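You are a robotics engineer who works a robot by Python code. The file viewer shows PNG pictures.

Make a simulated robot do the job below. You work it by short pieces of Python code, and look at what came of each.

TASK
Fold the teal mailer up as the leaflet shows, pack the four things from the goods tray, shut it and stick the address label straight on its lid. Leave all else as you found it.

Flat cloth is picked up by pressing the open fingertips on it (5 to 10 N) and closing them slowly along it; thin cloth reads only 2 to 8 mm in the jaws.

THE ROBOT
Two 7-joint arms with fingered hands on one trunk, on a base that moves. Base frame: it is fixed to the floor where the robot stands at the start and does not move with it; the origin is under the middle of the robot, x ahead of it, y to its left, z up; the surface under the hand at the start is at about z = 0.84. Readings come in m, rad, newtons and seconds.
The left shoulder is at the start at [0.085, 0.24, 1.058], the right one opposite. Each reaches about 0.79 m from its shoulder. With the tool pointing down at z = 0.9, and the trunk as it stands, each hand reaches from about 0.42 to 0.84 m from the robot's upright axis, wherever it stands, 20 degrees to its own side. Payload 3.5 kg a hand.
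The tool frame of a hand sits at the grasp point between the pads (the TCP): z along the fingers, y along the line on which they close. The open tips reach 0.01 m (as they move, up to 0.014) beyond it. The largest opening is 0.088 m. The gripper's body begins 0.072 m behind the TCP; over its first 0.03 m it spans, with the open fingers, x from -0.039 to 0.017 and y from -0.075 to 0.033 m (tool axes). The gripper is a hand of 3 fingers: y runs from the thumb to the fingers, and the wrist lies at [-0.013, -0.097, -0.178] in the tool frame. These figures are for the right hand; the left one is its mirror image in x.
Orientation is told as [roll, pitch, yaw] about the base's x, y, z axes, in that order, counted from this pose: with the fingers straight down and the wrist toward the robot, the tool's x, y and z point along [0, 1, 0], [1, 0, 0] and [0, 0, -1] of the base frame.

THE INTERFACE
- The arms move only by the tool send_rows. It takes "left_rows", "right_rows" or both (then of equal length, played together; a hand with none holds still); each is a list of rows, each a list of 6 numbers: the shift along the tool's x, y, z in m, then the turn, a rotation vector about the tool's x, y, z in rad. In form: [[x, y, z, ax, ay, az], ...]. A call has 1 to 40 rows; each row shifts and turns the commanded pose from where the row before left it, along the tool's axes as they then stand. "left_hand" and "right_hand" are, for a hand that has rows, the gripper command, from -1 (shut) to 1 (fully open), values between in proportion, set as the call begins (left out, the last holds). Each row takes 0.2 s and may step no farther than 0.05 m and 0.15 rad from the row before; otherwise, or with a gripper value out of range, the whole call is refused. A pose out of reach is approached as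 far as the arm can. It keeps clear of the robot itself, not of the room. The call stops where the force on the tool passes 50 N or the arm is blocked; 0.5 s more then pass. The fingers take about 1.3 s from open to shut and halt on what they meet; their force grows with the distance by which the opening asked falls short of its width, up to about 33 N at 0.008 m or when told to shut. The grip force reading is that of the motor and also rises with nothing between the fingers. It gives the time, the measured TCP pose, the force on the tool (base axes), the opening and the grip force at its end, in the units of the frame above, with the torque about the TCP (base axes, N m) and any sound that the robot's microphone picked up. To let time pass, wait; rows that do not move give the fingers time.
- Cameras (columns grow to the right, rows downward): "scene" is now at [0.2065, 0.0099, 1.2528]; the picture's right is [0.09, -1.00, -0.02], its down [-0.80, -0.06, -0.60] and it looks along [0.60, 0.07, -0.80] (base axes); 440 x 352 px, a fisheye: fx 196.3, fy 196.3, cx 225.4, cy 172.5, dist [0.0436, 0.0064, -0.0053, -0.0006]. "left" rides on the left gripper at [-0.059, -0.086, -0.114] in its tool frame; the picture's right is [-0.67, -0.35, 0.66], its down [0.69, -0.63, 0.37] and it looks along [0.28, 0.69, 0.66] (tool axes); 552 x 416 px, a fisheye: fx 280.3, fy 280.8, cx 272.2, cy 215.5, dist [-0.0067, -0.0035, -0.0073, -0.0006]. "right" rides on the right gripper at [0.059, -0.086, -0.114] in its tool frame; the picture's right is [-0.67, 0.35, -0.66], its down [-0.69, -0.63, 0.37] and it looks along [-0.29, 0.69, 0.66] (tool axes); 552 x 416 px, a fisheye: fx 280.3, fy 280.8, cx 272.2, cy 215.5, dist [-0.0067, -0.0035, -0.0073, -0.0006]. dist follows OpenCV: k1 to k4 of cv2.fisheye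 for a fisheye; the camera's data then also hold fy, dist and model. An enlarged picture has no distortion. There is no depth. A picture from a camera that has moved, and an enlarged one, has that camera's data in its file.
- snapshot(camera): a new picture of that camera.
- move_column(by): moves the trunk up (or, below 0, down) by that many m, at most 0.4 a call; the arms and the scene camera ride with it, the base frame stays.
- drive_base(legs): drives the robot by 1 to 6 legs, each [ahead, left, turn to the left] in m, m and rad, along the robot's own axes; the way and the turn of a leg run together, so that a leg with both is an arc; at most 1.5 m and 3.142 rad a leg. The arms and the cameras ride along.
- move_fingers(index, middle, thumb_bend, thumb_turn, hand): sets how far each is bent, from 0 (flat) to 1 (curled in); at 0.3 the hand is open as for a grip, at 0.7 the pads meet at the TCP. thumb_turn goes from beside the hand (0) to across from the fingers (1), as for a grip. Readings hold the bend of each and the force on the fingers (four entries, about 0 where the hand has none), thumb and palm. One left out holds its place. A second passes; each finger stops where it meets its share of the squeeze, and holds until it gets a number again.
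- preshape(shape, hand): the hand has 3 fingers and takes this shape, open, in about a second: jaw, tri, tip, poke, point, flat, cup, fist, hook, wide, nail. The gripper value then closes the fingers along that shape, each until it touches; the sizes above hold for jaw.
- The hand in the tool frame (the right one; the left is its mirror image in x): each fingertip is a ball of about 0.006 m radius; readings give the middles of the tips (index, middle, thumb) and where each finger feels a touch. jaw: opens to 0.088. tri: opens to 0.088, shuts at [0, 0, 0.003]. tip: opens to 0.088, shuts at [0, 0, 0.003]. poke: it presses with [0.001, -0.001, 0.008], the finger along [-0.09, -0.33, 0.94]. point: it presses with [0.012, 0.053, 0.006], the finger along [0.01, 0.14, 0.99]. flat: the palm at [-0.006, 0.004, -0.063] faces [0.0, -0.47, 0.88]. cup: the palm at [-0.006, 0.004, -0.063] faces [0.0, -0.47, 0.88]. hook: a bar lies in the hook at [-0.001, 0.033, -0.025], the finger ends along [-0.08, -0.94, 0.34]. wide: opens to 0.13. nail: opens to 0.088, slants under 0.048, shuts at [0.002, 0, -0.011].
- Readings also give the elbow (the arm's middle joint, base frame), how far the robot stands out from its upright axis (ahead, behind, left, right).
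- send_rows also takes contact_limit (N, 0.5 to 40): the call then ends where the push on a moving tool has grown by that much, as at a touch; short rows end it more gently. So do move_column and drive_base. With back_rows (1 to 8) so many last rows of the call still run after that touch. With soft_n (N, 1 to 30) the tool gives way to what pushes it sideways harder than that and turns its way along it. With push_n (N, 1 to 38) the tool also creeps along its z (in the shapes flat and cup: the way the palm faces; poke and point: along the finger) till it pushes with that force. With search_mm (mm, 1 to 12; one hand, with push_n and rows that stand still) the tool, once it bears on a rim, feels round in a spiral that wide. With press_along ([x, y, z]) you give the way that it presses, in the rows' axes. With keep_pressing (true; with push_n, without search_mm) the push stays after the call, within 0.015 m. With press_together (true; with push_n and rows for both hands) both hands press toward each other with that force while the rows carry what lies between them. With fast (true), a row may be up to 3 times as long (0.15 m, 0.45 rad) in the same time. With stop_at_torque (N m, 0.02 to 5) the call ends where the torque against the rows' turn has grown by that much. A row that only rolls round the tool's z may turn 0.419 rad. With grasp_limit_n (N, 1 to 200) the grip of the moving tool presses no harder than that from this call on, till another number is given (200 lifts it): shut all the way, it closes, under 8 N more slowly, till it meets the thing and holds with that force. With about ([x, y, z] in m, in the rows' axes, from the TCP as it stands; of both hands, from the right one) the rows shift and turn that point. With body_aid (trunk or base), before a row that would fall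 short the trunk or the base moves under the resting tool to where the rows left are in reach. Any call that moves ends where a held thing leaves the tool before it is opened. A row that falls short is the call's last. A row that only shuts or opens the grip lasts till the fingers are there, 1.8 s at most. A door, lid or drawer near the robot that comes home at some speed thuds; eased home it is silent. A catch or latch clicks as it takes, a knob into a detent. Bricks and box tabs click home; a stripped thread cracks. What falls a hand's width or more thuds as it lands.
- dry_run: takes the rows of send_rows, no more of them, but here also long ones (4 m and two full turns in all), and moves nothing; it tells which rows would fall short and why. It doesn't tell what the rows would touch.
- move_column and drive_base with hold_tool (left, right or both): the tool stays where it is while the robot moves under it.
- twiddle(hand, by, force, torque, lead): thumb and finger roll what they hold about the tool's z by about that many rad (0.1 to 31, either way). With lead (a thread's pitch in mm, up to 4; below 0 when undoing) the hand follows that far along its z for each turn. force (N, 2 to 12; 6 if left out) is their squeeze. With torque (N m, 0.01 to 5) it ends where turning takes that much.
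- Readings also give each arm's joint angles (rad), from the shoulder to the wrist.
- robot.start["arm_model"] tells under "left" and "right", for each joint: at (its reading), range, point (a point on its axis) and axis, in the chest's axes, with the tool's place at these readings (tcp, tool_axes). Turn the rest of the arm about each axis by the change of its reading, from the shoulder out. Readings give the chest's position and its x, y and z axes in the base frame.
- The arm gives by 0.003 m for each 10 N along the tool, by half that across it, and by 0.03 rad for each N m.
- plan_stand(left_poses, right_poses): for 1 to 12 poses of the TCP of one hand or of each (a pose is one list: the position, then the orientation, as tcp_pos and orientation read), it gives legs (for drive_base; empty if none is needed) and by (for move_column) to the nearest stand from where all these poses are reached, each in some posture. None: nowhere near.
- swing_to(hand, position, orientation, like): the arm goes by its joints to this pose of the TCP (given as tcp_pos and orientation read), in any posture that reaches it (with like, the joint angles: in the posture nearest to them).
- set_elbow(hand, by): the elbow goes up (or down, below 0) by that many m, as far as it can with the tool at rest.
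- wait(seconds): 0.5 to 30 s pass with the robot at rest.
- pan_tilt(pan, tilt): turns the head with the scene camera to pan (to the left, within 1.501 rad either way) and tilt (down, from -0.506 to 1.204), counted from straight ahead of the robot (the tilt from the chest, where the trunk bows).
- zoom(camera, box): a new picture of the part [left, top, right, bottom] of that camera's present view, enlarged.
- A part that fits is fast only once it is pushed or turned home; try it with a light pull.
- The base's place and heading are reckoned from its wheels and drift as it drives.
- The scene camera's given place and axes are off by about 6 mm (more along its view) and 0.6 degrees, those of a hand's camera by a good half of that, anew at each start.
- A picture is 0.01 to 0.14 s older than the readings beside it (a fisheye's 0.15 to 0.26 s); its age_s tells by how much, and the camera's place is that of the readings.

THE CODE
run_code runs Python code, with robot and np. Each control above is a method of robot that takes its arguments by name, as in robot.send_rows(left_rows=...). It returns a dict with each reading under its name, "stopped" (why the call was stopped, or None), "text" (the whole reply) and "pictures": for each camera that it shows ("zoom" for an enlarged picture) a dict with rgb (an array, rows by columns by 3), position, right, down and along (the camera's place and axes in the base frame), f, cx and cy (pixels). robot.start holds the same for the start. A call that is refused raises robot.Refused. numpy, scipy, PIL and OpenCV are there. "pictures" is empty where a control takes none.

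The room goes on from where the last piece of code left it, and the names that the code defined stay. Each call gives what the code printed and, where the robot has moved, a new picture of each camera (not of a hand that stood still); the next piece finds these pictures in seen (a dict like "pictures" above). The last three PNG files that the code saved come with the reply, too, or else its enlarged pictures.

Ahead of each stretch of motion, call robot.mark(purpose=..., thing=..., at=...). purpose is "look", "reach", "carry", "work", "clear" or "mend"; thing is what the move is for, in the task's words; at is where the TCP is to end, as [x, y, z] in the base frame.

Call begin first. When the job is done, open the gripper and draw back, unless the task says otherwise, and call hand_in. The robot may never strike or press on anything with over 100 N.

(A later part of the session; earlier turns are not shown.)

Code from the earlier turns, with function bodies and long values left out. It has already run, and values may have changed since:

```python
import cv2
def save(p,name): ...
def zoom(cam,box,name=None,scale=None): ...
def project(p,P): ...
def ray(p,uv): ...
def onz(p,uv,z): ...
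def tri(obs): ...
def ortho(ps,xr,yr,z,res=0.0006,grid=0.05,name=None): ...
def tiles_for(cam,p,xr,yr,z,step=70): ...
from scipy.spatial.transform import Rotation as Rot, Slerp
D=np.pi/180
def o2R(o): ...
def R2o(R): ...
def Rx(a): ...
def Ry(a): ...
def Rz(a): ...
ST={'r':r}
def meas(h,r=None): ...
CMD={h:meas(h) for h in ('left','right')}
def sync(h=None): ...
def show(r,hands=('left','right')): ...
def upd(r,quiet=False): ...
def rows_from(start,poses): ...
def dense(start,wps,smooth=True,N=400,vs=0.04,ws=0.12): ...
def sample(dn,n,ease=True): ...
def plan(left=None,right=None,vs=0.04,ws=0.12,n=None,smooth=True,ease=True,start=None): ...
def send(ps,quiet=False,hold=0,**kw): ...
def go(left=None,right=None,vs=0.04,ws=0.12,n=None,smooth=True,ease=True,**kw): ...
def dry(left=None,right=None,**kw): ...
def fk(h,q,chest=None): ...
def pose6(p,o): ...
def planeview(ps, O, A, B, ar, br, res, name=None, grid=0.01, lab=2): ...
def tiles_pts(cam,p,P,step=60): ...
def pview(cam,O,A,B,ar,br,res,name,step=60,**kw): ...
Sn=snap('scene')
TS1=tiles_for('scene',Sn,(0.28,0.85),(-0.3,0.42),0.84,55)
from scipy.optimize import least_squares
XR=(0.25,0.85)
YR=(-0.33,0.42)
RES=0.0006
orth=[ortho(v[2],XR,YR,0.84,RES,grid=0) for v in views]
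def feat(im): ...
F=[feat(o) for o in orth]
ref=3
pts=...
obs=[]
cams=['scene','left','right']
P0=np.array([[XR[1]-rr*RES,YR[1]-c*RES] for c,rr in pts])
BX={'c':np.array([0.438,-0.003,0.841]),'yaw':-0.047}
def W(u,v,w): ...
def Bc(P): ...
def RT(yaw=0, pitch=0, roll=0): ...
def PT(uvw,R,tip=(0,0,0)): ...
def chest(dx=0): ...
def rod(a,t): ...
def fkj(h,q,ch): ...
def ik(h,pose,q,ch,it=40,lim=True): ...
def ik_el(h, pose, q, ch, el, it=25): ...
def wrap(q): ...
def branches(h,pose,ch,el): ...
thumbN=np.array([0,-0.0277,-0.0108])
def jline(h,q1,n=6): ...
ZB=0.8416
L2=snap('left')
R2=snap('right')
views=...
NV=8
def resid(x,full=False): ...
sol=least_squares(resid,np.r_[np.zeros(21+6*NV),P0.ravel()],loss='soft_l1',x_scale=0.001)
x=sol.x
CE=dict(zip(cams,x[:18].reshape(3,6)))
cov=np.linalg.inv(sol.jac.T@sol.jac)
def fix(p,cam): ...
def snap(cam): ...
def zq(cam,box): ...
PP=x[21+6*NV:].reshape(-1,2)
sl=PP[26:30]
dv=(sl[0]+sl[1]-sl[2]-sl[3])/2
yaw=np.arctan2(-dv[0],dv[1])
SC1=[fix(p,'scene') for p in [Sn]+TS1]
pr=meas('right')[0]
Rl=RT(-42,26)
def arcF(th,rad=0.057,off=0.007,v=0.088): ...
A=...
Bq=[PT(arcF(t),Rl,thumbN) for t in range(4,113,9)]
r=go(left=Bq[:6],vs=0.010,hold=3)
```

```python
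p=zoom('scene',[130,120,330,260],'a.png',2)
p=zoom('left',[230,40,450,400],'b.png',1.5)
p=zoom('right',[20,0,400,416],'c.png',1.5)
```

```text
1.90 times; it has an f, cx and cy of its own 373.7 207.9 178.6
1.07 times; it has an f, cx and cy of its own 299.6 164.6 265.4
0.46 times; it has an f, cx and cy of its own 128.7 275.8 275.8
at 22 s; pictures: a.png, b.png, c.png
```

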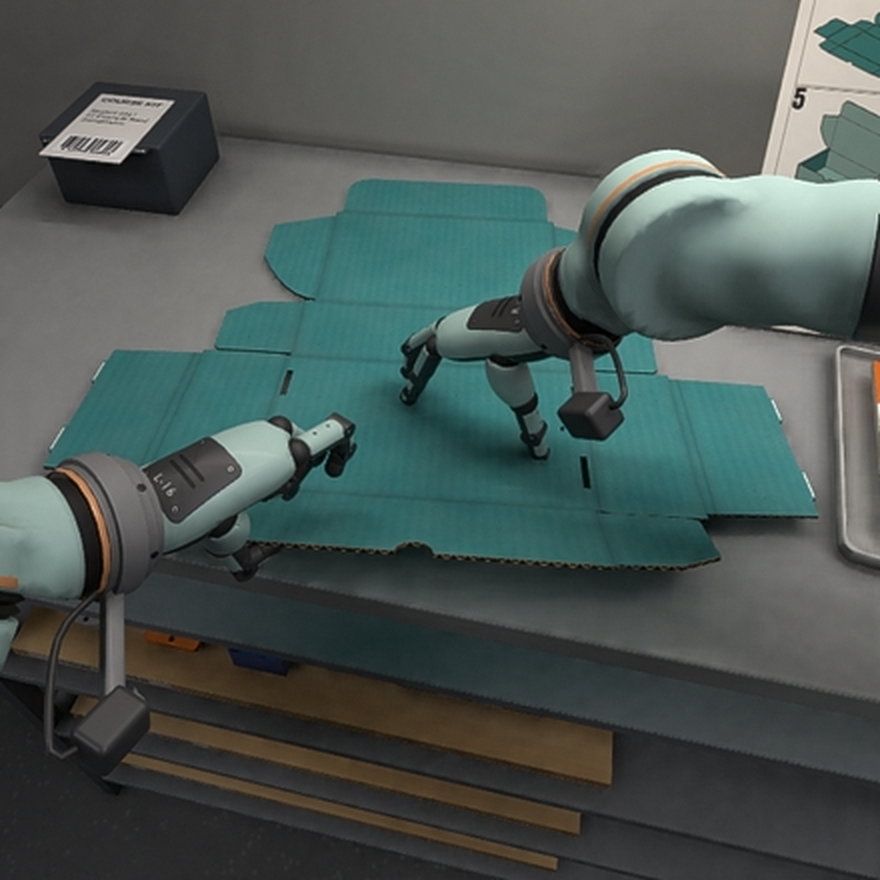

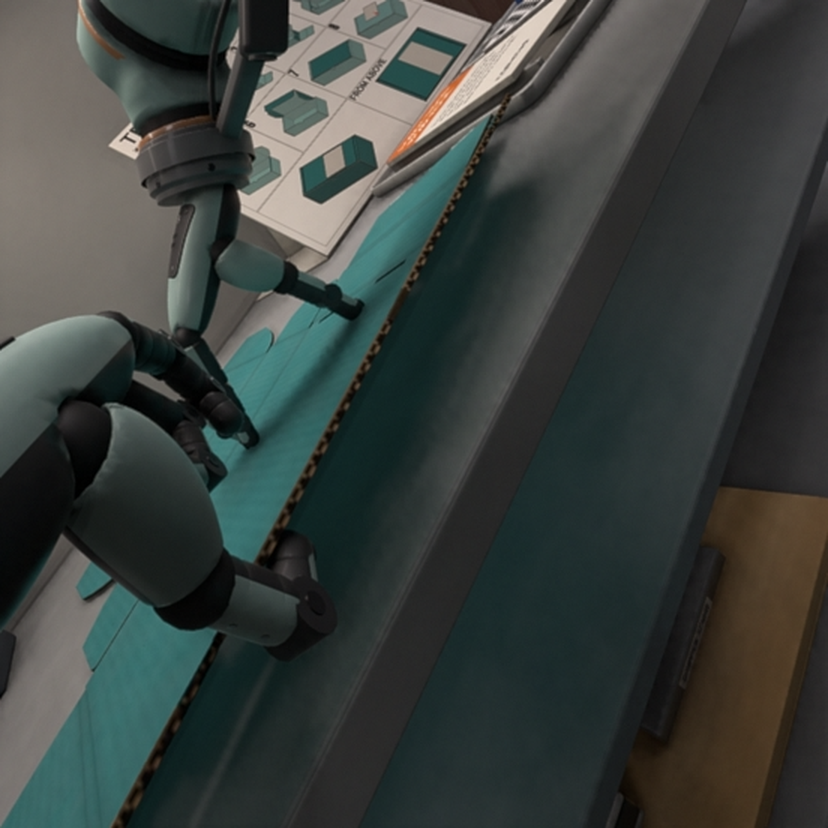

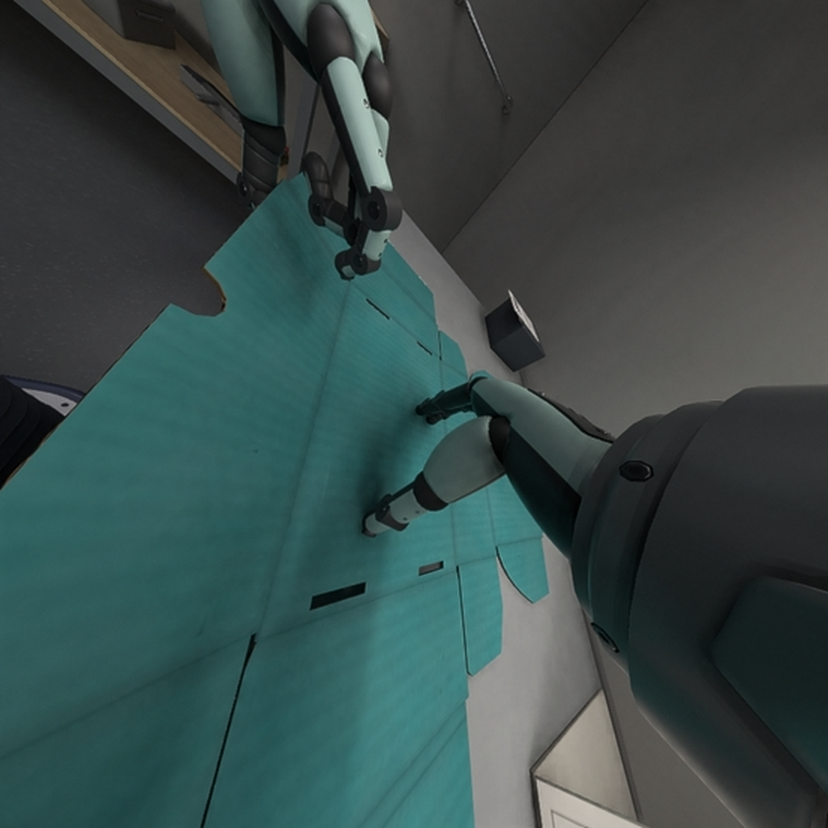

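```python
sync('right')
pr=meas('right')[0]
robot.mark(purpose='work',thing='teal mailer (hold its base)',at=[pr[0],pr[1],0.851])
r=go(right=[(pr,RT(59.8,-1.5))],n=1,hold=5,push_n=18,keep_pressing=True)
show(r,['left'])
p=zoom('scene',[130,120,330,260],'a.png',2)
```

```text
t 24.0 stopped None
  right p [ 0.4446 -0.0334  0.8541] o [ 0.1  0.9 57.4] F [1.4, -0.1, 17.3] T [0.33, -0.23, 0.09] op 0.08 gf 0.1 ff [0.1, 12.1, 0.1, 0.1, 4.7, 0.0] q [ 1.7   0.92 -1.44  1.74  1.69 -0.88  0.48]
  >> left_touch: [-, -, [0.002, -0.0243, -0.0146]]
  >> right_touch: [-, [-0.0048, 0.0545, 0.0091], [0.0035, -0.0543, 0.0057]]
  >> right joints allow a turn about the tool's z of: [2.269, -1.745]
t 24.0 stopped None
  left p [0.3568 0.0693 0.8808] o [  0.1 -26.2 -44.5] F [-1.1, 1.6, -5.0] T [-0.13, -0.1, -0.01] op 0.0441 gf 0.0 ff [0.0, 0.0, 0.0, 0.1, 4.7, 0.0] q [ 0.83  1.01 -0.67  2.4   0.88 -1.08  0.98]
  >> left_touch: [-, -, [0.002, -0.0243, -0.0146]]
  >> right_touch: [-, [-0.0048, 0.0545, 0.0091], [0.0035, -0.0543, 0.0057]]
  >> right joints allow a turn about the tool's z of: [2.269, -1.745]
1.90 times; it has an f, cx and cy of its own 373.7 207.9 178.6
at 24 s; pictures: scene, right, a.png
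```

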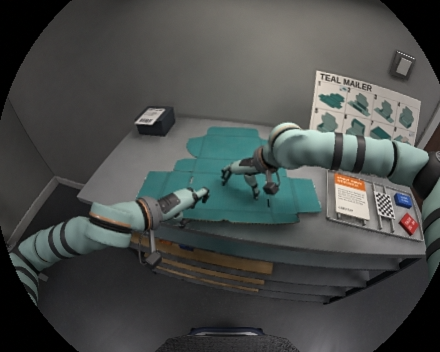

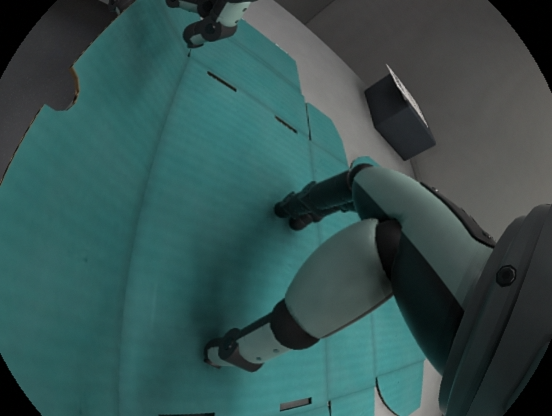

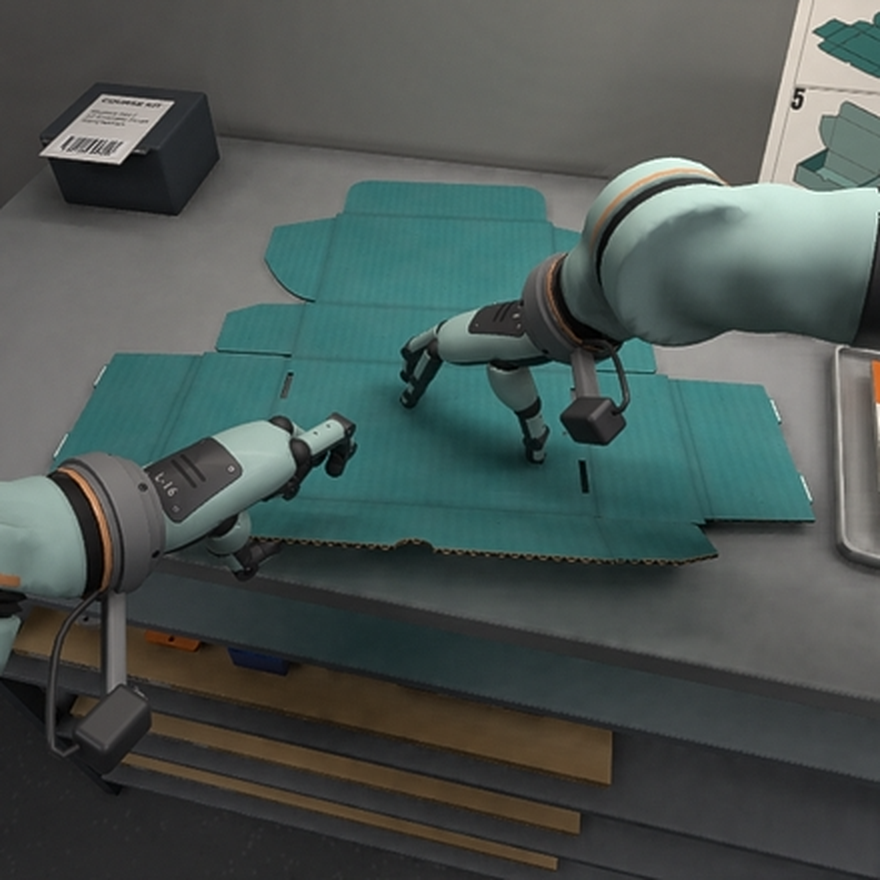

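```python
Bq2=[PT(arcF(t,rad=0.056),Rl,thumbN) for t in range(58,119,10)]
robot.mark(purpose='work',thing='teal mailer (fold front wall up)',at=Bq2[-1][0].tolist())
r=go(left=Bq2,vs=0.010,hold=3)
show(r,['right'])
p=zoom('scene',[150,140,310,260],'a.png',2)
p=zoom('left',[230,40,450,400],'b.png',1.5)
```

```text
t 26.9 stopped None
  left p [0.4166 0.0637 0.8963] o [  0.  -26.2 -44.4] F [-4.4, -0.1, 0.8] T [0.04, 0.02, 0.07] op 0.0441 gf 0.0 ff [0.1, 0.0, 0.1, 0.0, 4.0, 0.0] q [ 0.98  0.98 -0.7   2.18  1.01 -0.99  0.85]
  >> left_touch: [-, -, [0.0031, -0.024, -0.0045]]
  >> right_touch: [-, [-0.0104, 0.0533, 0.0091], -]
  >> left joints allow a turn about the tool's z of: [4.712, -1.745]
  off left [-0.0027 -0.0007  0.0004] 0.003
t 26.9 stopped None
  right p [ 0.4447 -0.033   0.8514] o [-0.1 -0.5 57.3] F [3.1, 0.2, 18.4] T [0.73, -0.68, -0.11] op 0.0878 gf 0.0 ff [0.0, 17.8, 0.0, 0.0, 0.1, 0.0] q [ 1.68  0.92 -1.44  1.75  1.65 -0.86  0.49]
  >> left_touch: [-, -, [0.0031, -0.024, -0.0045]]
  >> right_touch: [-, [-0.0104, 0.0533, 0.0091], -]
  >> left joints allow a turn about the tool's z of: [4.712, -1.745]
2.46 times; it has an f, cx and cy of its own 482.1 205.7 141.4
1.07 times; it has an f, cx and cy of its own 299.6 164.6 265.4
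at 27 s; pictures: scene, right, left, a.png, b.png
```

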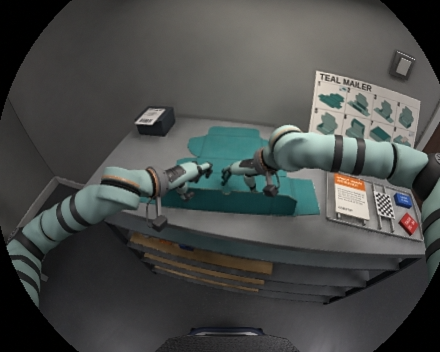

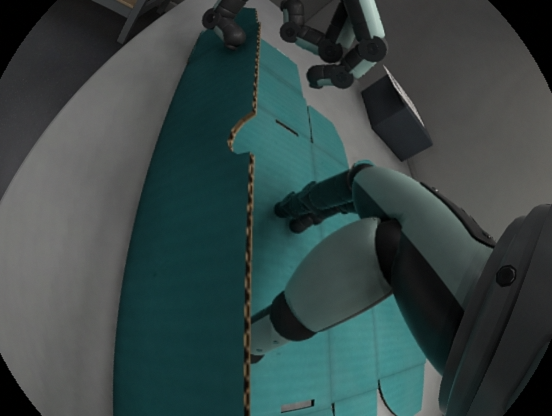

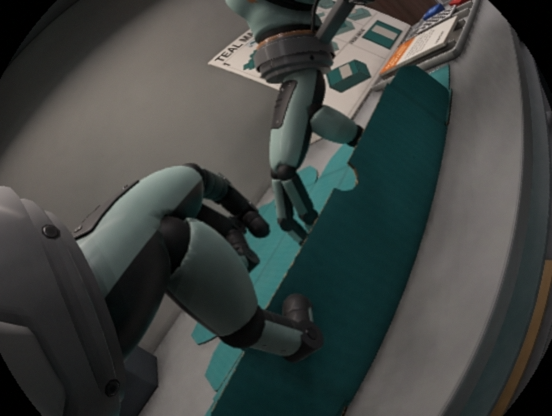

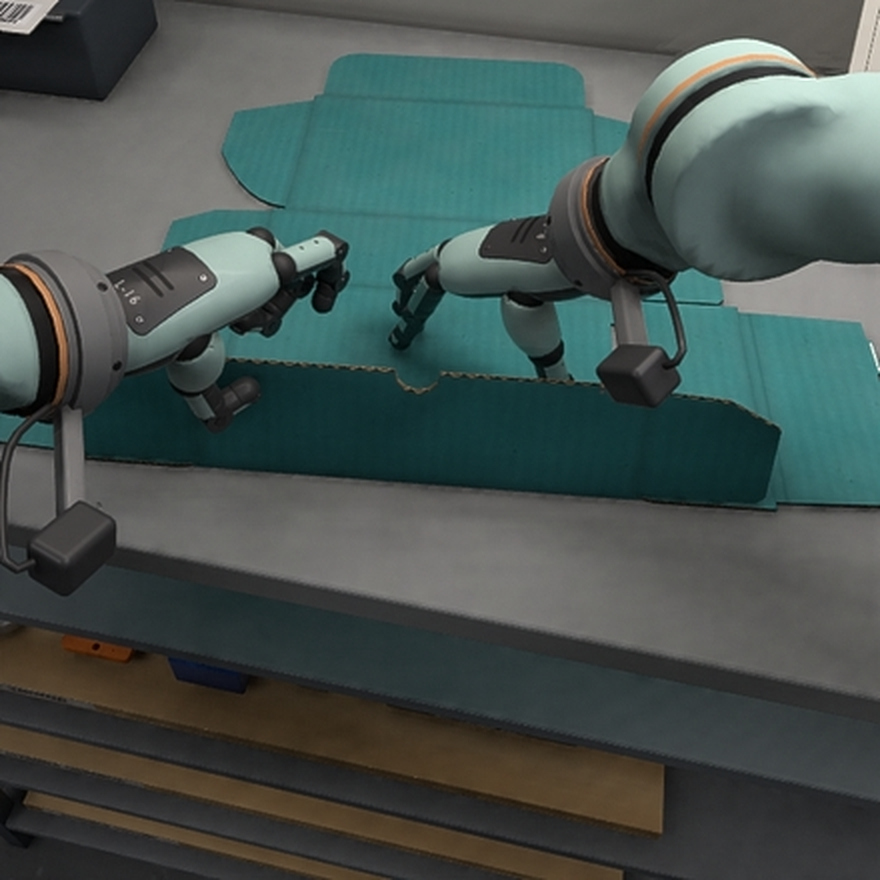

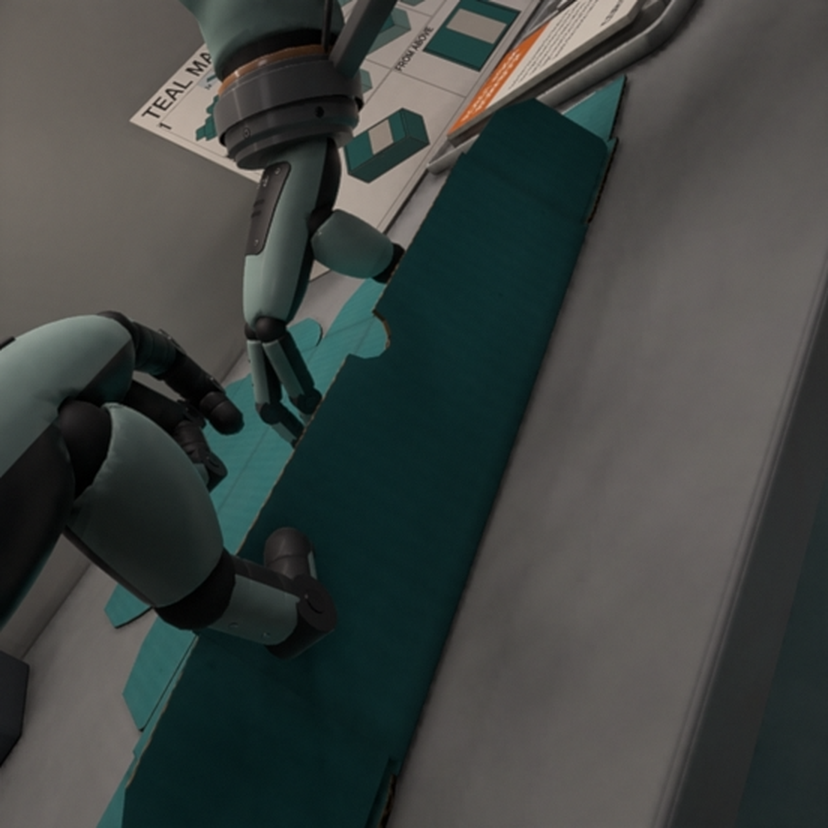

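```python
mm=0.001
# panels in flat coordinates (u,v) mm: name:(parent, hinge point, outward direction, polygon)
PAN={'base':(None,None,None,[(-67,-113.8),(67,-113.8),(67,113.8),(-67,113.8)]),
 'F':('base',(-67,0),(-1,0),[(-67,-111),(-132,-111),(-132,-11),(-124,-7),(-121.5,0),(-124,7),(-132,11),(-132,111),(-67,111)]),
 'B':('base',(67,0),(1,0),[(67,-111),(132,-111),(132,111),(67,111)]),
 'lid':('B',(132,0),(1,0),[(132,-103),(262.5,-103),(262.5,103),(132,103)]),
 'tuck':('lid',(262,0),(1,0),[(262,-98),(302,-98),(310,-96),(316,-92),(320,-86),(322,-78),(322,78),(320,86),(316,92),(310,96),(302,98),(262,98)])}
for s,n in ((1,'L'),(-1,'R')):
    f=lambda P:[(a,s*b) for a,b in P]
    ear=[(70,111),(70,169.5),(73.5,173),(114.5,173),(128,148),(130.5,111)]
    PAN['eF'+n]=('F',(0,s*111),(0,s),f([(-a,b) for a,b in ear])); PAN['eB'+n]=('B',(0,s*111),(0,s),f(ear))
    PAN['o'+n]=('base',(0,s*113.8),(0,s),f([(-68.3,113.8),(-68.3,180),(68.3,180),(68.3,113.8)]))
    PAN['s'+n]=('o'+n,(0,s*180),(0,s),f([(-64,180),(-63.7,186),(63.7,186),(64,180)]))
    PAN['i'+n]=('s'+n,(0,s*186),(0,s),f([(-63.7,186),(-61.3,250),(-48,250),(-46,253),(-24,253),(-22,250),(22,250),(24,253),(46,253),(48,250),(61.3,250),(63.7,186)]))
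    PAN['d'+n]=('lid',(0,s*103),(0,s),f([(134,103),(135,110),(140,120),(147.5,130),(159,140),(173,150),(190,159),(236,159),(256,103)]))
ANG={k:0. for k in PAN if k!='base'}
TH=0.0018
def panT(ang=None):
    ang={**ANG,**(ang or {})}; T={'base':(np.eye(3),np.zeros(3))}
    for k,(par,hp,od,_) in PAN.items():
        if par is None: continue
        ax=np.cross([od[0],od[1],0],[0,0,1.]); E=rod(ax,ang[k]*D); h=np.array([hp[0]*mm,hp[1]*mm,-TH/2])
        R,t=T[par]; T[k]=(R@E,t+R@(h-E@h))
    return T
def onpan(k,u,v,n=0,ang=None,T=None):
    R,t=(T or panT(ang))[k]; return R@np.array([u*mm,v*mm,n*mm-TH/2])+t   # box frame; n: mm toward the inside face
def polys(ang=None,n=0):
    T=panT(ang); return {k:np.array([onpan(k,u,v,n,T=T) for u,v in PAN[k][3]]) for k in PAN}
def toW(P,bx=None):
    bx=bx or BX; return bx['c']+np.asarray(P)@Rz(bx['yaw']).T
SLOTS=[[(a*21,b*105.5),(a*49,b*105.5),(a*49,b*110),(a*21,b*110)] for a in(1,-1) for b in(1,-1)]
def overlay(p,name=None,ang=None,sc=2,only=None,col=(255,255,0)):
    im=cv2.resize(p['rgb'],None,fx=sc,fy=sc,interpolation=cv2.INTER_CUBIC)
    Ps=[v for k,v in polys(ang).items() if only is None or k in only]+[np.array([[a*mm,b*mm,0] for a,b in s]) for s in SLOTS]
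    for P in Ps:
        P=toW(P); Q=np.concatenate([np.linspace(P[i],P[(i+1)%len(P)],max(2,int(np.linalg.norm(P[i]-P[(i+1)%len(P)])/0.004))) for i in range(len(P))])
        uv=(project(p,Q)+0.5)*sc-0.5
        for a in uv:
            if np.isfinite(a).all() and abs(a).max()<5000: cv2.circle(im,(int(round(a[0])),int(round(a[1]))),1,col,-1)
    if name: save(im,name)
    return im
def look(cam,P,name=None,pad=8,ang=None,ov=True,sc=2,only=None):
    # enlarged picture round the box-frame points P
    p=snap(cam); uv=project(p,toW(np.asarray(P,float))); h,w=p['rgb'].shape[:2]
    b=[max(0,uv[:,0].min()-pad),max(0,uv[:,1].min()-pad),min(w,uv[:,0].max()+pad),min(h,uv[:,1].max()+pad)]
    z=zq(cam,b)
    if name:
        if ov: overlay(z,name,ang,sc,only)
        else: save(cv2.resize(z['rgb'],None,fx=sc,fy=sc,interpolation=cv2.INTER_CUBIC),name)
    return z
ANG['F']=114
z1=look('scene',[(-0.07,0.0,0),(0.07,-0.26,0),(-0.07,-0.26,0),(0.1,0,0.06)],'a.png')
z2=look('scene',[(-0.07,0.0,0),(0.07,0.26,0),(-0.07,0.26,0),(0.3,0,0.0)],'b.png')
overlay(snap('right'),'c.png')
```

```text
at 27 s; pictures: a.png, b.png, c.png
```

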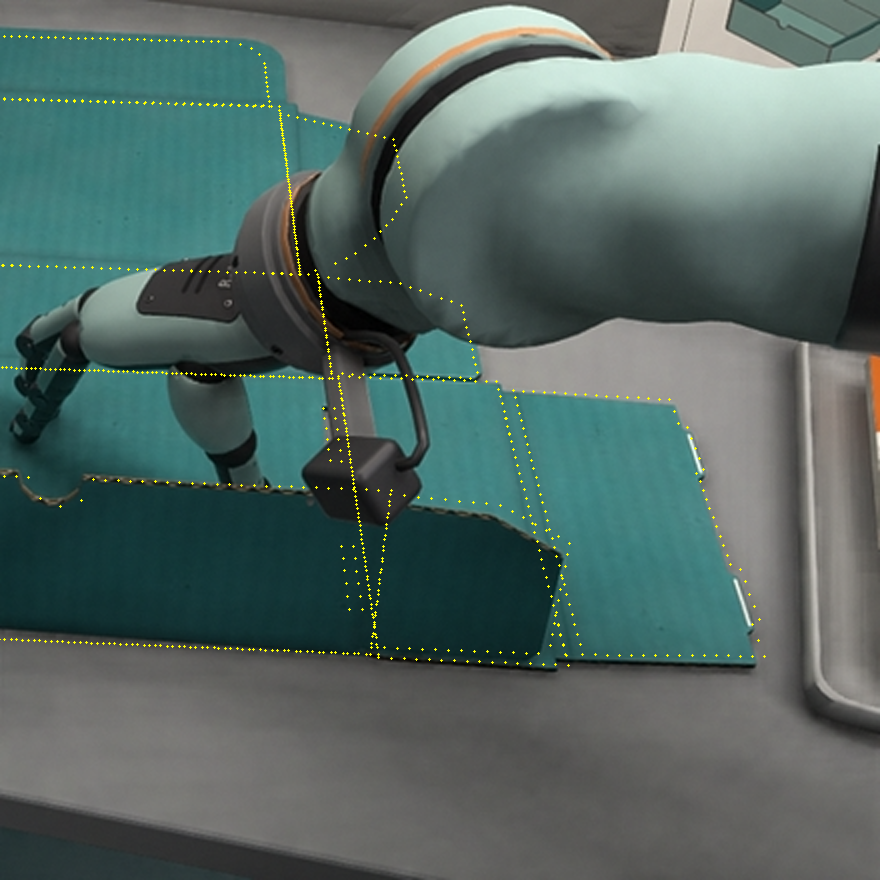

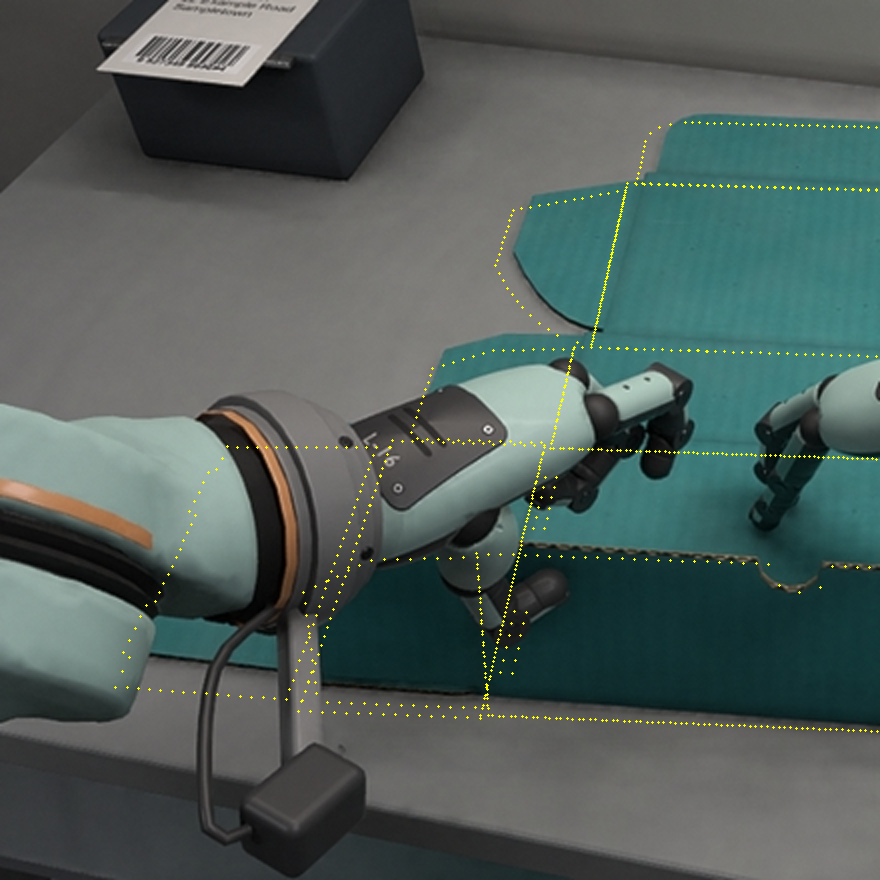

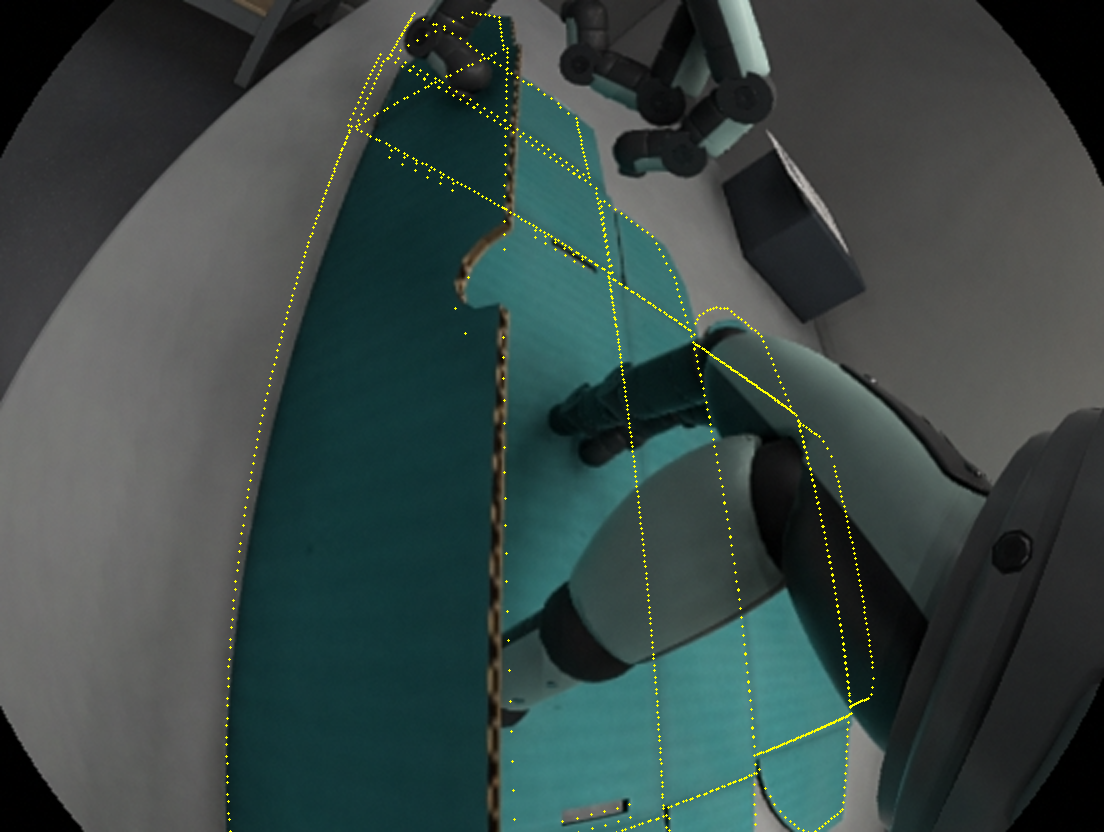

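```python
TIPS={'jaw':[[0.0053,0.0487,0.0015],[-0.0096,0.0501,0.0027],[0,-0.05,0.0008]],
      'shut':[[0.005,0.006,0.003],[-0.009,0.006,0.003],[0,-0.007,0.003]],
      'nail':[[0.0005,0.0273,-0.0105],[-0.0069,-0.0032,-0.0396],[0.0008,-0.0277,-0.0108]]}
def jawtips(op):
    s=op/0.088; return (np.array(TIPS['jaw'])*s+np.array(TIPS['shut'])*(1-s)+np.array([0,0,0.004*4*s*(1-s)])).tolist()
def two(a,b,l1,l2,side):
    d=b-a; L=min(np.linalg.norm(d),l1+l2-1e-5); e=d/np.linalg.norm(d); x=(l1*l1-l2*l2+L*L)/(2*L); hh=np.sqrt(max(l1*l1-x*x,0))
    n=np.array([0,e[2],-e[1]])*side; n/=np.linalg.norm(n)+1e-9
    return a+e*x+n*hh
def handcaps(h,tips):
    # tips as for the right hand; returns [(name,a,b,r)] in the tool frame
    t=np.array(tips,float); C=[]
    for i,(nm,x0) in enumerate((('index',0.004),('middle',-0.013))):
        m=np.array([x0,0.027,-0.066]); L=np.linalg.norm(t[i]-m); l2=np.interp(L,[0.04,0.056,0.071],[0.026,0.029,0.031])
        pip=two(m,t[i],0.041,l2,1); dip=two(pip,t[i],0.021,0.0105,1)
        C+=[(nm+'1',m,pip,0.0075),(nm+'2',pip,dip,0.0068),(nm+'3',dip,t[i],0.0062)]
    b=np.array([-0.002,-0.023,-0.078]); L=np.linalg.norm(t[2]-b)
    if L<0.078: mcp=np.array([0,-0.041,-0.045])+np.array([0,t[2][1]+0.0277,0])*0.45; ip=two(mcp,t[2],0.031,0.0185,-1)
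    else: mcp=two(b,t[2],0.038,0.0465,-1); ip=two(mcp,t[2],0.031,0.017,-1)
    C+=[('thumb0',b*0.75+mcp*0.25,b*0.3+mcp*0.7,0.0145),('thumb1',mcp,ip,0.008),('thumb2',ip,t[2],0.0065)]
    for x0 in (0.004,-0.012): C.append(('palm',np.array([x0,0.018,-0.072]),np.array([x0-0.004,-0.04,-0.108]),0.0135))
    C+=[('flange',np.array([-0.0125,-0.06,-0.129]),np.array([-0.0125,-0.068,-0.139]),0.036),('wrist',np.array([-0.0125,-0.085,-0.162]),np.array([-0.0125,-0.097,-0.178]),0.043),
        ('cam',np.array([0.061,-0.092,-0.120]),np.array([0.063,-0.096,-0.124]),0.023),('camarm',np.array([0.06,-0.09,-0.125]),np.array([0,-0.06,-0.129]),0.008)]
    S=np.array([-1,1,1]) if h=='left' else np.ones(3)
    return [(n,a*S,b*S,r_) for n,a,b,r_ in C]
def curtips(h):
    return np.array(ST['r'][h+'_fingertips'])*(np.array([-1,1,1]) if h=='left' else 1)
def spheres(h,pose,tips=None,elbow=None):
    p,R=pose; out=[];nm=[]
    caps=[(n,p+R@a,p+R@b,r_) for n,a,b,r_ in handcaps(h,curtips(h) if tips is None else tips)]
    if elbow is not None:
        w=[c for c in caps if c[0]=='wrist'][0][2]; caps.append(('forearm',w,np.asarray(elbow),0.05))
    for n,a,b,r_ in caps:
        k=max(2,int(np.linalg.norm(a-b)/(r_*0.6))+1)
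        for q in np.linspace(a,b,k): out.append(np.r_[q,r_]); nm.append(n)
    return np.array(out),np.array(nm)
def inpoly(xy,P):
    x,y=xy[:,0],xy[:,1]; ins=np.zeros(len(xy),bool)
    for i in range(len(P)):
        a,b=P[i],P[(i+1)%len(P)]
        if a[1]!=b[1]: ins^=((a[1]>y)!=(b[1]>y))&(x<(b[0]-a[0])*(y-a[1])/(b[1]-a[1])+a[0])
    return ins
def pdist(Q,k,T):
    # distance of box-frame points to the panel's mid plane polygon, and local coordinates
    R,t=T[k]; L=(Q-t)@R; L[:,2]+=TH/2; P=np.array(PAN[k][3])*mm
    d=np.full(len(Q),1e9)
    for i in range(len(P)):
        a,b=P[i],P[(i+1)%len(P)]; s=np.clip((L[:,:2]-a)@(b-a)/((b-a)@(b-a)),0,1); d=np.minimum(d,np.linalg.norm(L[:,:2]-a-s[:,None]*(b-a),axis=1))
    d[inpoly(L[:,:2],P)]=0
    return np.hypot(d,L[:,2]),L
def clear(h,pose,tips=None,ang=None,thr=0.006,other=None,skip=(),elbow=None):
    S,nm=spheres(h,pose,tips,elbow); Q=Bc(S[:,:3]); T=panT(ang); out={}
    def add(k,d):
        for n in set(nm[d<thr]): out[(n,k)]=d[nm==n].min()
    for k in PAN:
        if k not in skip: add(k,pdist(Q,k,T)[0]-S[:,3]-TH/2)
    add('table',np.where(S[:,0]>0.313+0.2*S[:,1]-S[:,3]*0.7,S[:,2]-S[:,3]-(ZB-TH),1))
    add('room wall',(0.805+0.19*S[:,1]-S[:,0])*0.98-S[:,3]-0.01)
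    if other is not None:
        S2,n2=other; dd=np.linalg.norm(S[:,None,:3]-S2[None,:,:3],axis=2)-S[:,3,None]-S2[None,:,3]
        for n in set(n2): add('other '+n,dd[:,n2==n].min(1)-0.008)
    return ', '.join('%s/%s %.0f'%(a,b,d*1000) for (a,b),d in sorted(out.items(),key=lambda x:x[1])[:7])
def robot_spheres():
    return np.vstack([spheres(h,meas(h),elbow=ST['r'][h+'_elbow'])[0] for h in ('left','right')])
def visible(p,Q,T,RS,own=None):
    o=Bc(p['position']); ok=np.ones(len(Q),bool); Dv=o-Q; Ln=np.linalg.norm(Dv,axis=1)
    for k in PAN:
        R,t=T[k]; a=(Q-t)@R; b=(o-t)@R; a[:,2]+=TH/2; b[2]+=TH/2
        s=a[:,2]/(a[:,2]-b[2]+1e-12); hit=(s*Ln>0.004)&(s<1)
        ok&=~(hit&inpoly(a[:,:2]+s[:,None]*(b[:2]-a[:,:2]),np.array(PAN[k][3])*mm)&(own!=k))
    C=Bc(RS[:,:3]); keep=np.linalg.norm(C-o,axis=1)>RS[:,3]+0.01; C=C[keep]; rr=RS[keep,3]; E=Dv/Ln[:,None]
    s=np.clip(((C[None]-Q[:,None])*E[:,None]).sum(2),0,Ln[:,None]); d=np.linalg.norm(Q[:,None]+s[...,None]*E[:,None]-C[None],axis=2)
    return ok&(d>rr*1.15+0.002).all(1)
def edgepts():
    out=[]
    for k,(par,hp,od,P) in PAN.items():
        P=np.array(P,float)
        for i in range(len(P)):
            a,b=P[i],P[(i+1)%len(P)]; L=np.linalg.norm(b-a); m=(a+b)/2; crease=None
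            for k2,(par2,hp2,od2,_) in PAN.items():
                if par2 and (k2==k or par2==k) and abs((a-hp2)@np.array(od2))<0.8 and abs((b-hp2)@np.array(od2))<0.8: crease=k2
            if crease and (crease!=k or abs(ANG[crease])<35): continue
            if L<6: continue
            for s in (np.arange(int(L/6))+0.5)/int(L/6): out.append((k,*(a+(b-a)*s),*((b-a)/L)))
    for S in SLOTS:
        S=np.array(S,float)
        for i in (0,2):
            a,b=S[i],S[i+1]
            for s in (0.2,0.5,0.8): out.append(('base',*(a+(b-a)*s),*((b-a)/28)))
    return out
def fit(pics,free,pose=True,rad=(0.008,0.005,0.003,0.002),verbose=True):
    RS=robot_spheres(); G=[cv2.GaussianBlur(np.log(p['rgb'].astype(np.float32)+25),(0,0),1.0) for p in pics]
    def state(x):
        bx={'c':BX['c']+[x[0],x[1],0],'yaw':BX['yaw']+x[2]}; return bx,{k:ANG[k]+x[3+i]/D for i,k in enumerate(free)}
    for rd in rad:
        E=edgepts(); T=panT(); own=np.array([e[0] for e in E]); UV=np.array([e[1:] for e in E])
        Fl=np.c_[UV[:,:2]*mm,np.full(len(E),-TH/2)]
        def place(T,Fl,own):
            Q=np.zeros_like(Fl)
            for k in set(own): Q[own==k]=Fl[own==k]@T[k][0].T+T[k][1]
            return Q
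        Q=place(T,Fl,own); Q2=place(T,Fl+np.c_[UV[:,2:]*mm,np.zeros(len(E))],own); O=[]
        for p,g in zip(pics,G):
            uv=project(p,toW(Q)); tg=project(p,toW(Q2))-uv; sc=p['f']/np.linalg.norm(toW(Q)-p['position'],axis=1)
            h,w=g.shape[:2]; ok=np.isfinite(uv).all(1); uv=np.nan_to_num(uv); tg=np.nan_to_num(tg)
            ok&=(uv[:,0]>3)&(uv[:,0]<w-4)&(uv[:,1]>3)&(uv[:,1]<h-4)&visible(p,Q,T,RS,own)
            if not ok.any(): continue
            nrm=np.c_[-tg[:,1],tg[:,0]]; nrm/=np.linalg.norm(nrm,axis=1)[:,None]+1e-9
            s=np.linspace(-1,1,41)[None]*np.maximum(rd*sc,2.5)[:,None]; pr=0
            for dt in (-2,0,2):
                X=(uv[:,None]+s[...,None]*nrm[:,None]+dt*np.c_[nrm[:,1],-nrm[:,0]][:,None]).astype(np.float32)
                X2=(X+nrm[:,None]).astype(np.float32); X1=(X-nrm[:,None]).astype(np.float32)
                pr=pr+cv2.remap(g,X2[...,0],X2[...,1],1,borderMode=cv2.BORDER_REPLICATE)-cv2.remap(g,X1[...,0],X1[...,1],1,borderMode=cv2.BORDER_REPLICATE)
            mag=np.linalg.norm(pr/3,axis=2)*np.exp(-0.4*np.linspace(-1,1,41)**2)[None]; j=mag.argmax(1); ok&=(mag.max(1)>0.06)&(j>0)&(j<40)
            tgt=uv+s[np.arange(len(s)),j][:,None]*nrm
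            O.append((p,ok,tgt[ok],nrm[ok],sc[ok]))
        def res(x):
            bx,an=state(x); Qw=toW(place(panT(an),Fl,own),bx)
            return np.concatenate([((project(p,Qw[ok])-tgt)*n).sum(1)/sc/0.001 for p,ok,tgt,n,sc in O]+[x[:3]/([0.01,0.01,0.1] if pose else [1e-5]*3),x[3:]/0.3])
        so=least_squares(res,np.zeros(3+len(free)),loss='cauchy',x_scale=[.001,.001,.01]+[.02]*len(free))
        bx,an=state(so.x); BX.update(bx); ANG.update(an)
    if verbose:
        cnt={k:int(sum(((own[ok]==k)).sum() for p,ok,*_ in O)) for k in free}
        print('fit c',BX['c'],'yaw %.2f'%(BX['yaw']/D),{k:(round(ANG[k],1),cnt[k]) for k in free},'n',len(so.fun),'inl %.2f'%(np.abs(so.fun)<1.3).mean())
def grab(cams_=('scene','left','right'),step=None):
    Q=toW(np.concatenate(list(polys().values()))); out=[]
    for c in cams_:
        p=snap(c)
        if c=='scene': out+=tiles_pts(c,p,Q,60)
        else: out.append(p)
    return out
pics=grab(); fit(pics,['F'],rad=(0.012,0.008,0.005,0.003,0.002))
z1=look('scene',[(-0.07,0.26,0),(0.3,-0.26,0),(-0.07,-0.26,0),(0.33,0,0.0)],'a.png')
overlay(snap('right'),'b.png'); overlay(snap('left'),'c.png')
```

```text
fit c [ 0.4448 -0.0031  0.8416] yaw -4.86 {'F': (np.float64(109.8), 205)} n 575 inl 0.83
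at 27 s; pictures: a.png, b.png, c.png
```

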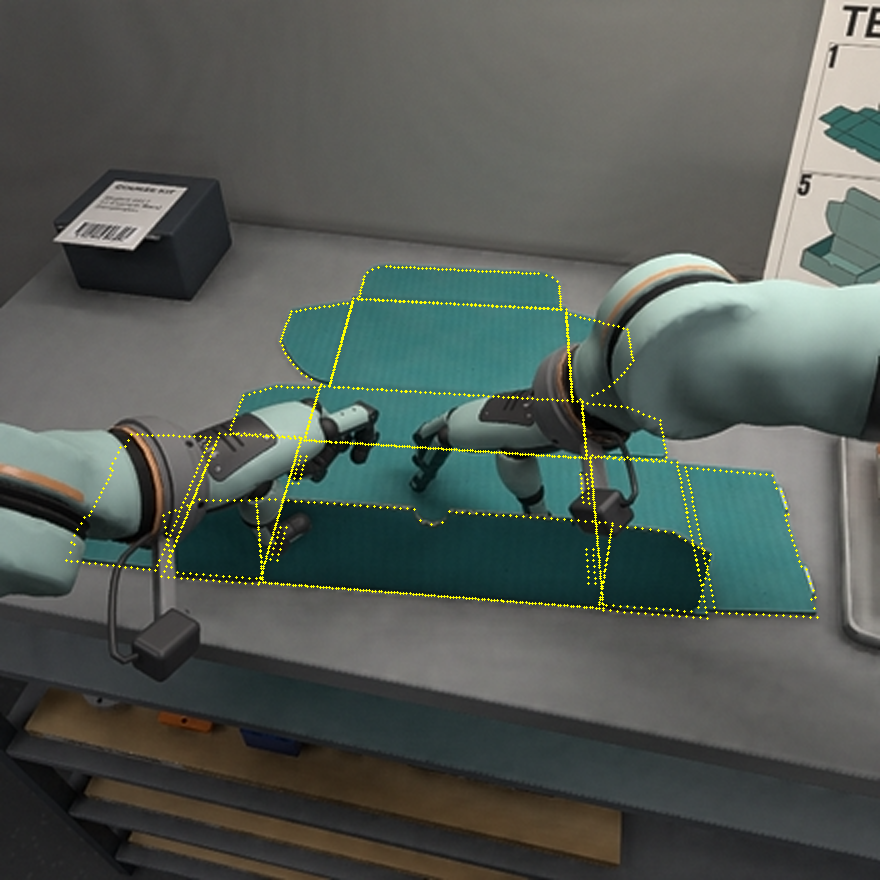

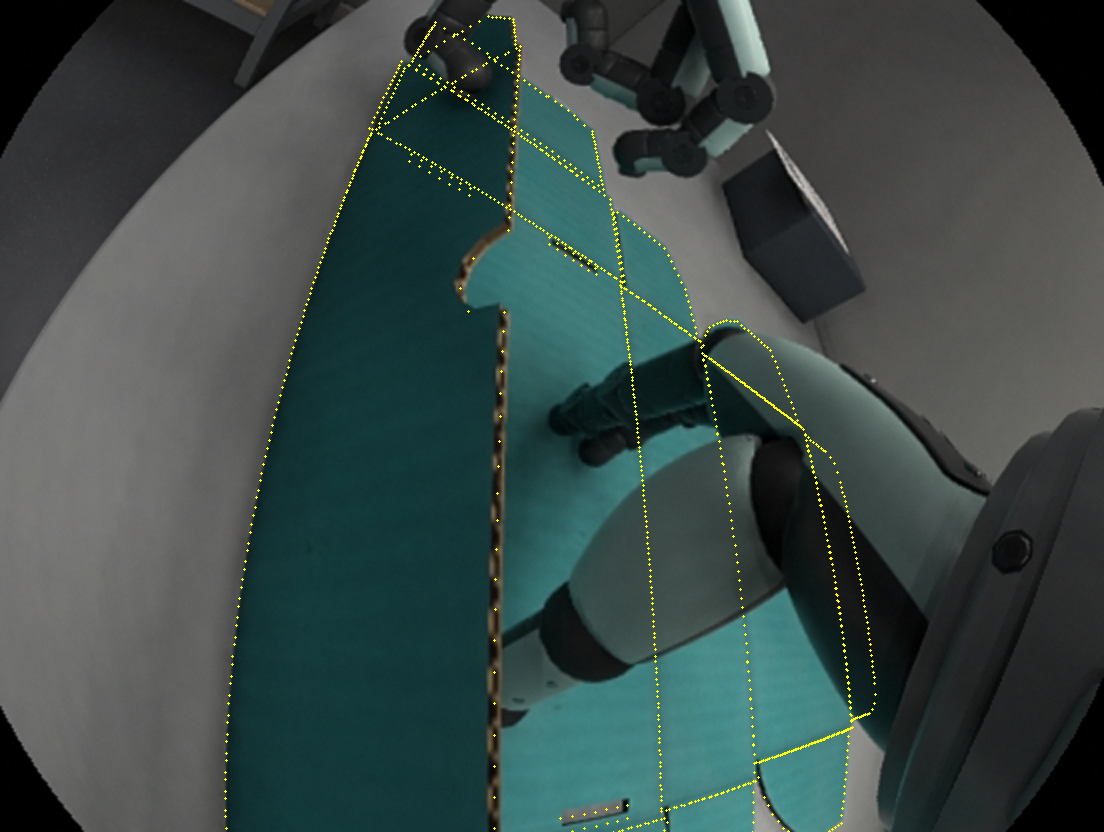

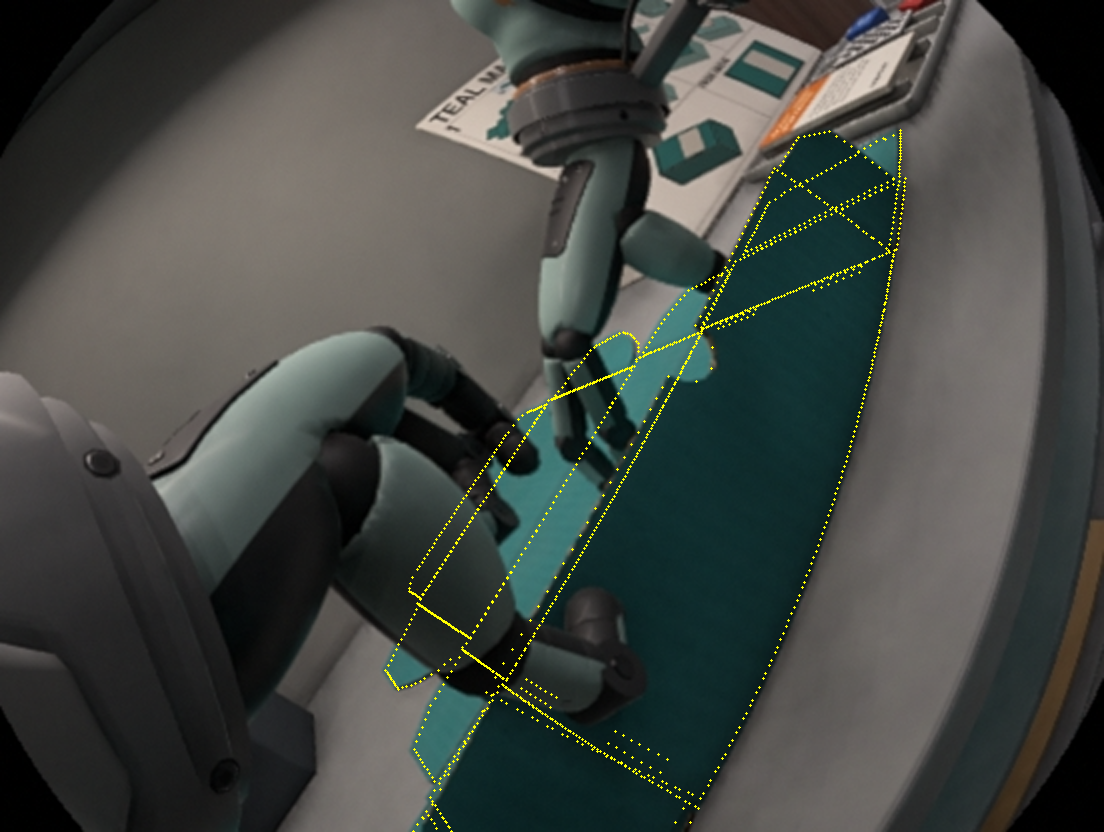

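```python
Rl=CMD['left'][1]
def arcF(th,rad=0.056,off=0.009,v=0.088):
    t=th*D; return (-0.067-rad*np.cos(t)-off*np.sin(t),v,-0.0009+rad*np.sin(t)-off*np.cos(t))
Bk=[PT(arcF(t),Rl,thumbN) for t in (100,88,76)]
robot.mark(purpose='clear',thing='teal mailer (front wall)',at=Bk[-1][0].tolist())
r=go(left=Bk,vs=0.012,hold=3)
ANG['F']=85
pics=grab(); fit(pics,['F'],rad=(0.015,0.008,0.005,0.003,0.002))
overlay(snap('right'),'b.png');
```

```text
t 29.0 stopped None
  left p [0.3826 0.0718 0.896 ] o [  0.1 -25.9 -44.5] F [0.3, 0.1, 0.8] T [0.02, 0.02, -0.01] op 0.0441 gf 0.1 ff [0.0, 0.0, 0.0, 0.0, 0.2, 0.1] q [ 0.91  1.03 -0.67  2.31  0.97 -1.04  0.92]
  >> left_touch: [-, -, [0.0042, -0.0242, -0.0107]]
  >> right_touch: [-, [-0.0099, 0.0518, 0.0086], -]
  >> left joints allow a turn about the tool's z of: [4.712, -1.571]
  off left [-0.0019  0.0004  0.0007] 0.002
fit c [ 0.4462 -0.0023  0.8416] yaw -5.06 {'F': (np.float64(71.3), 189)} n 627 inl 0.78
at 29 s; pictures: scene, left, b.png
```

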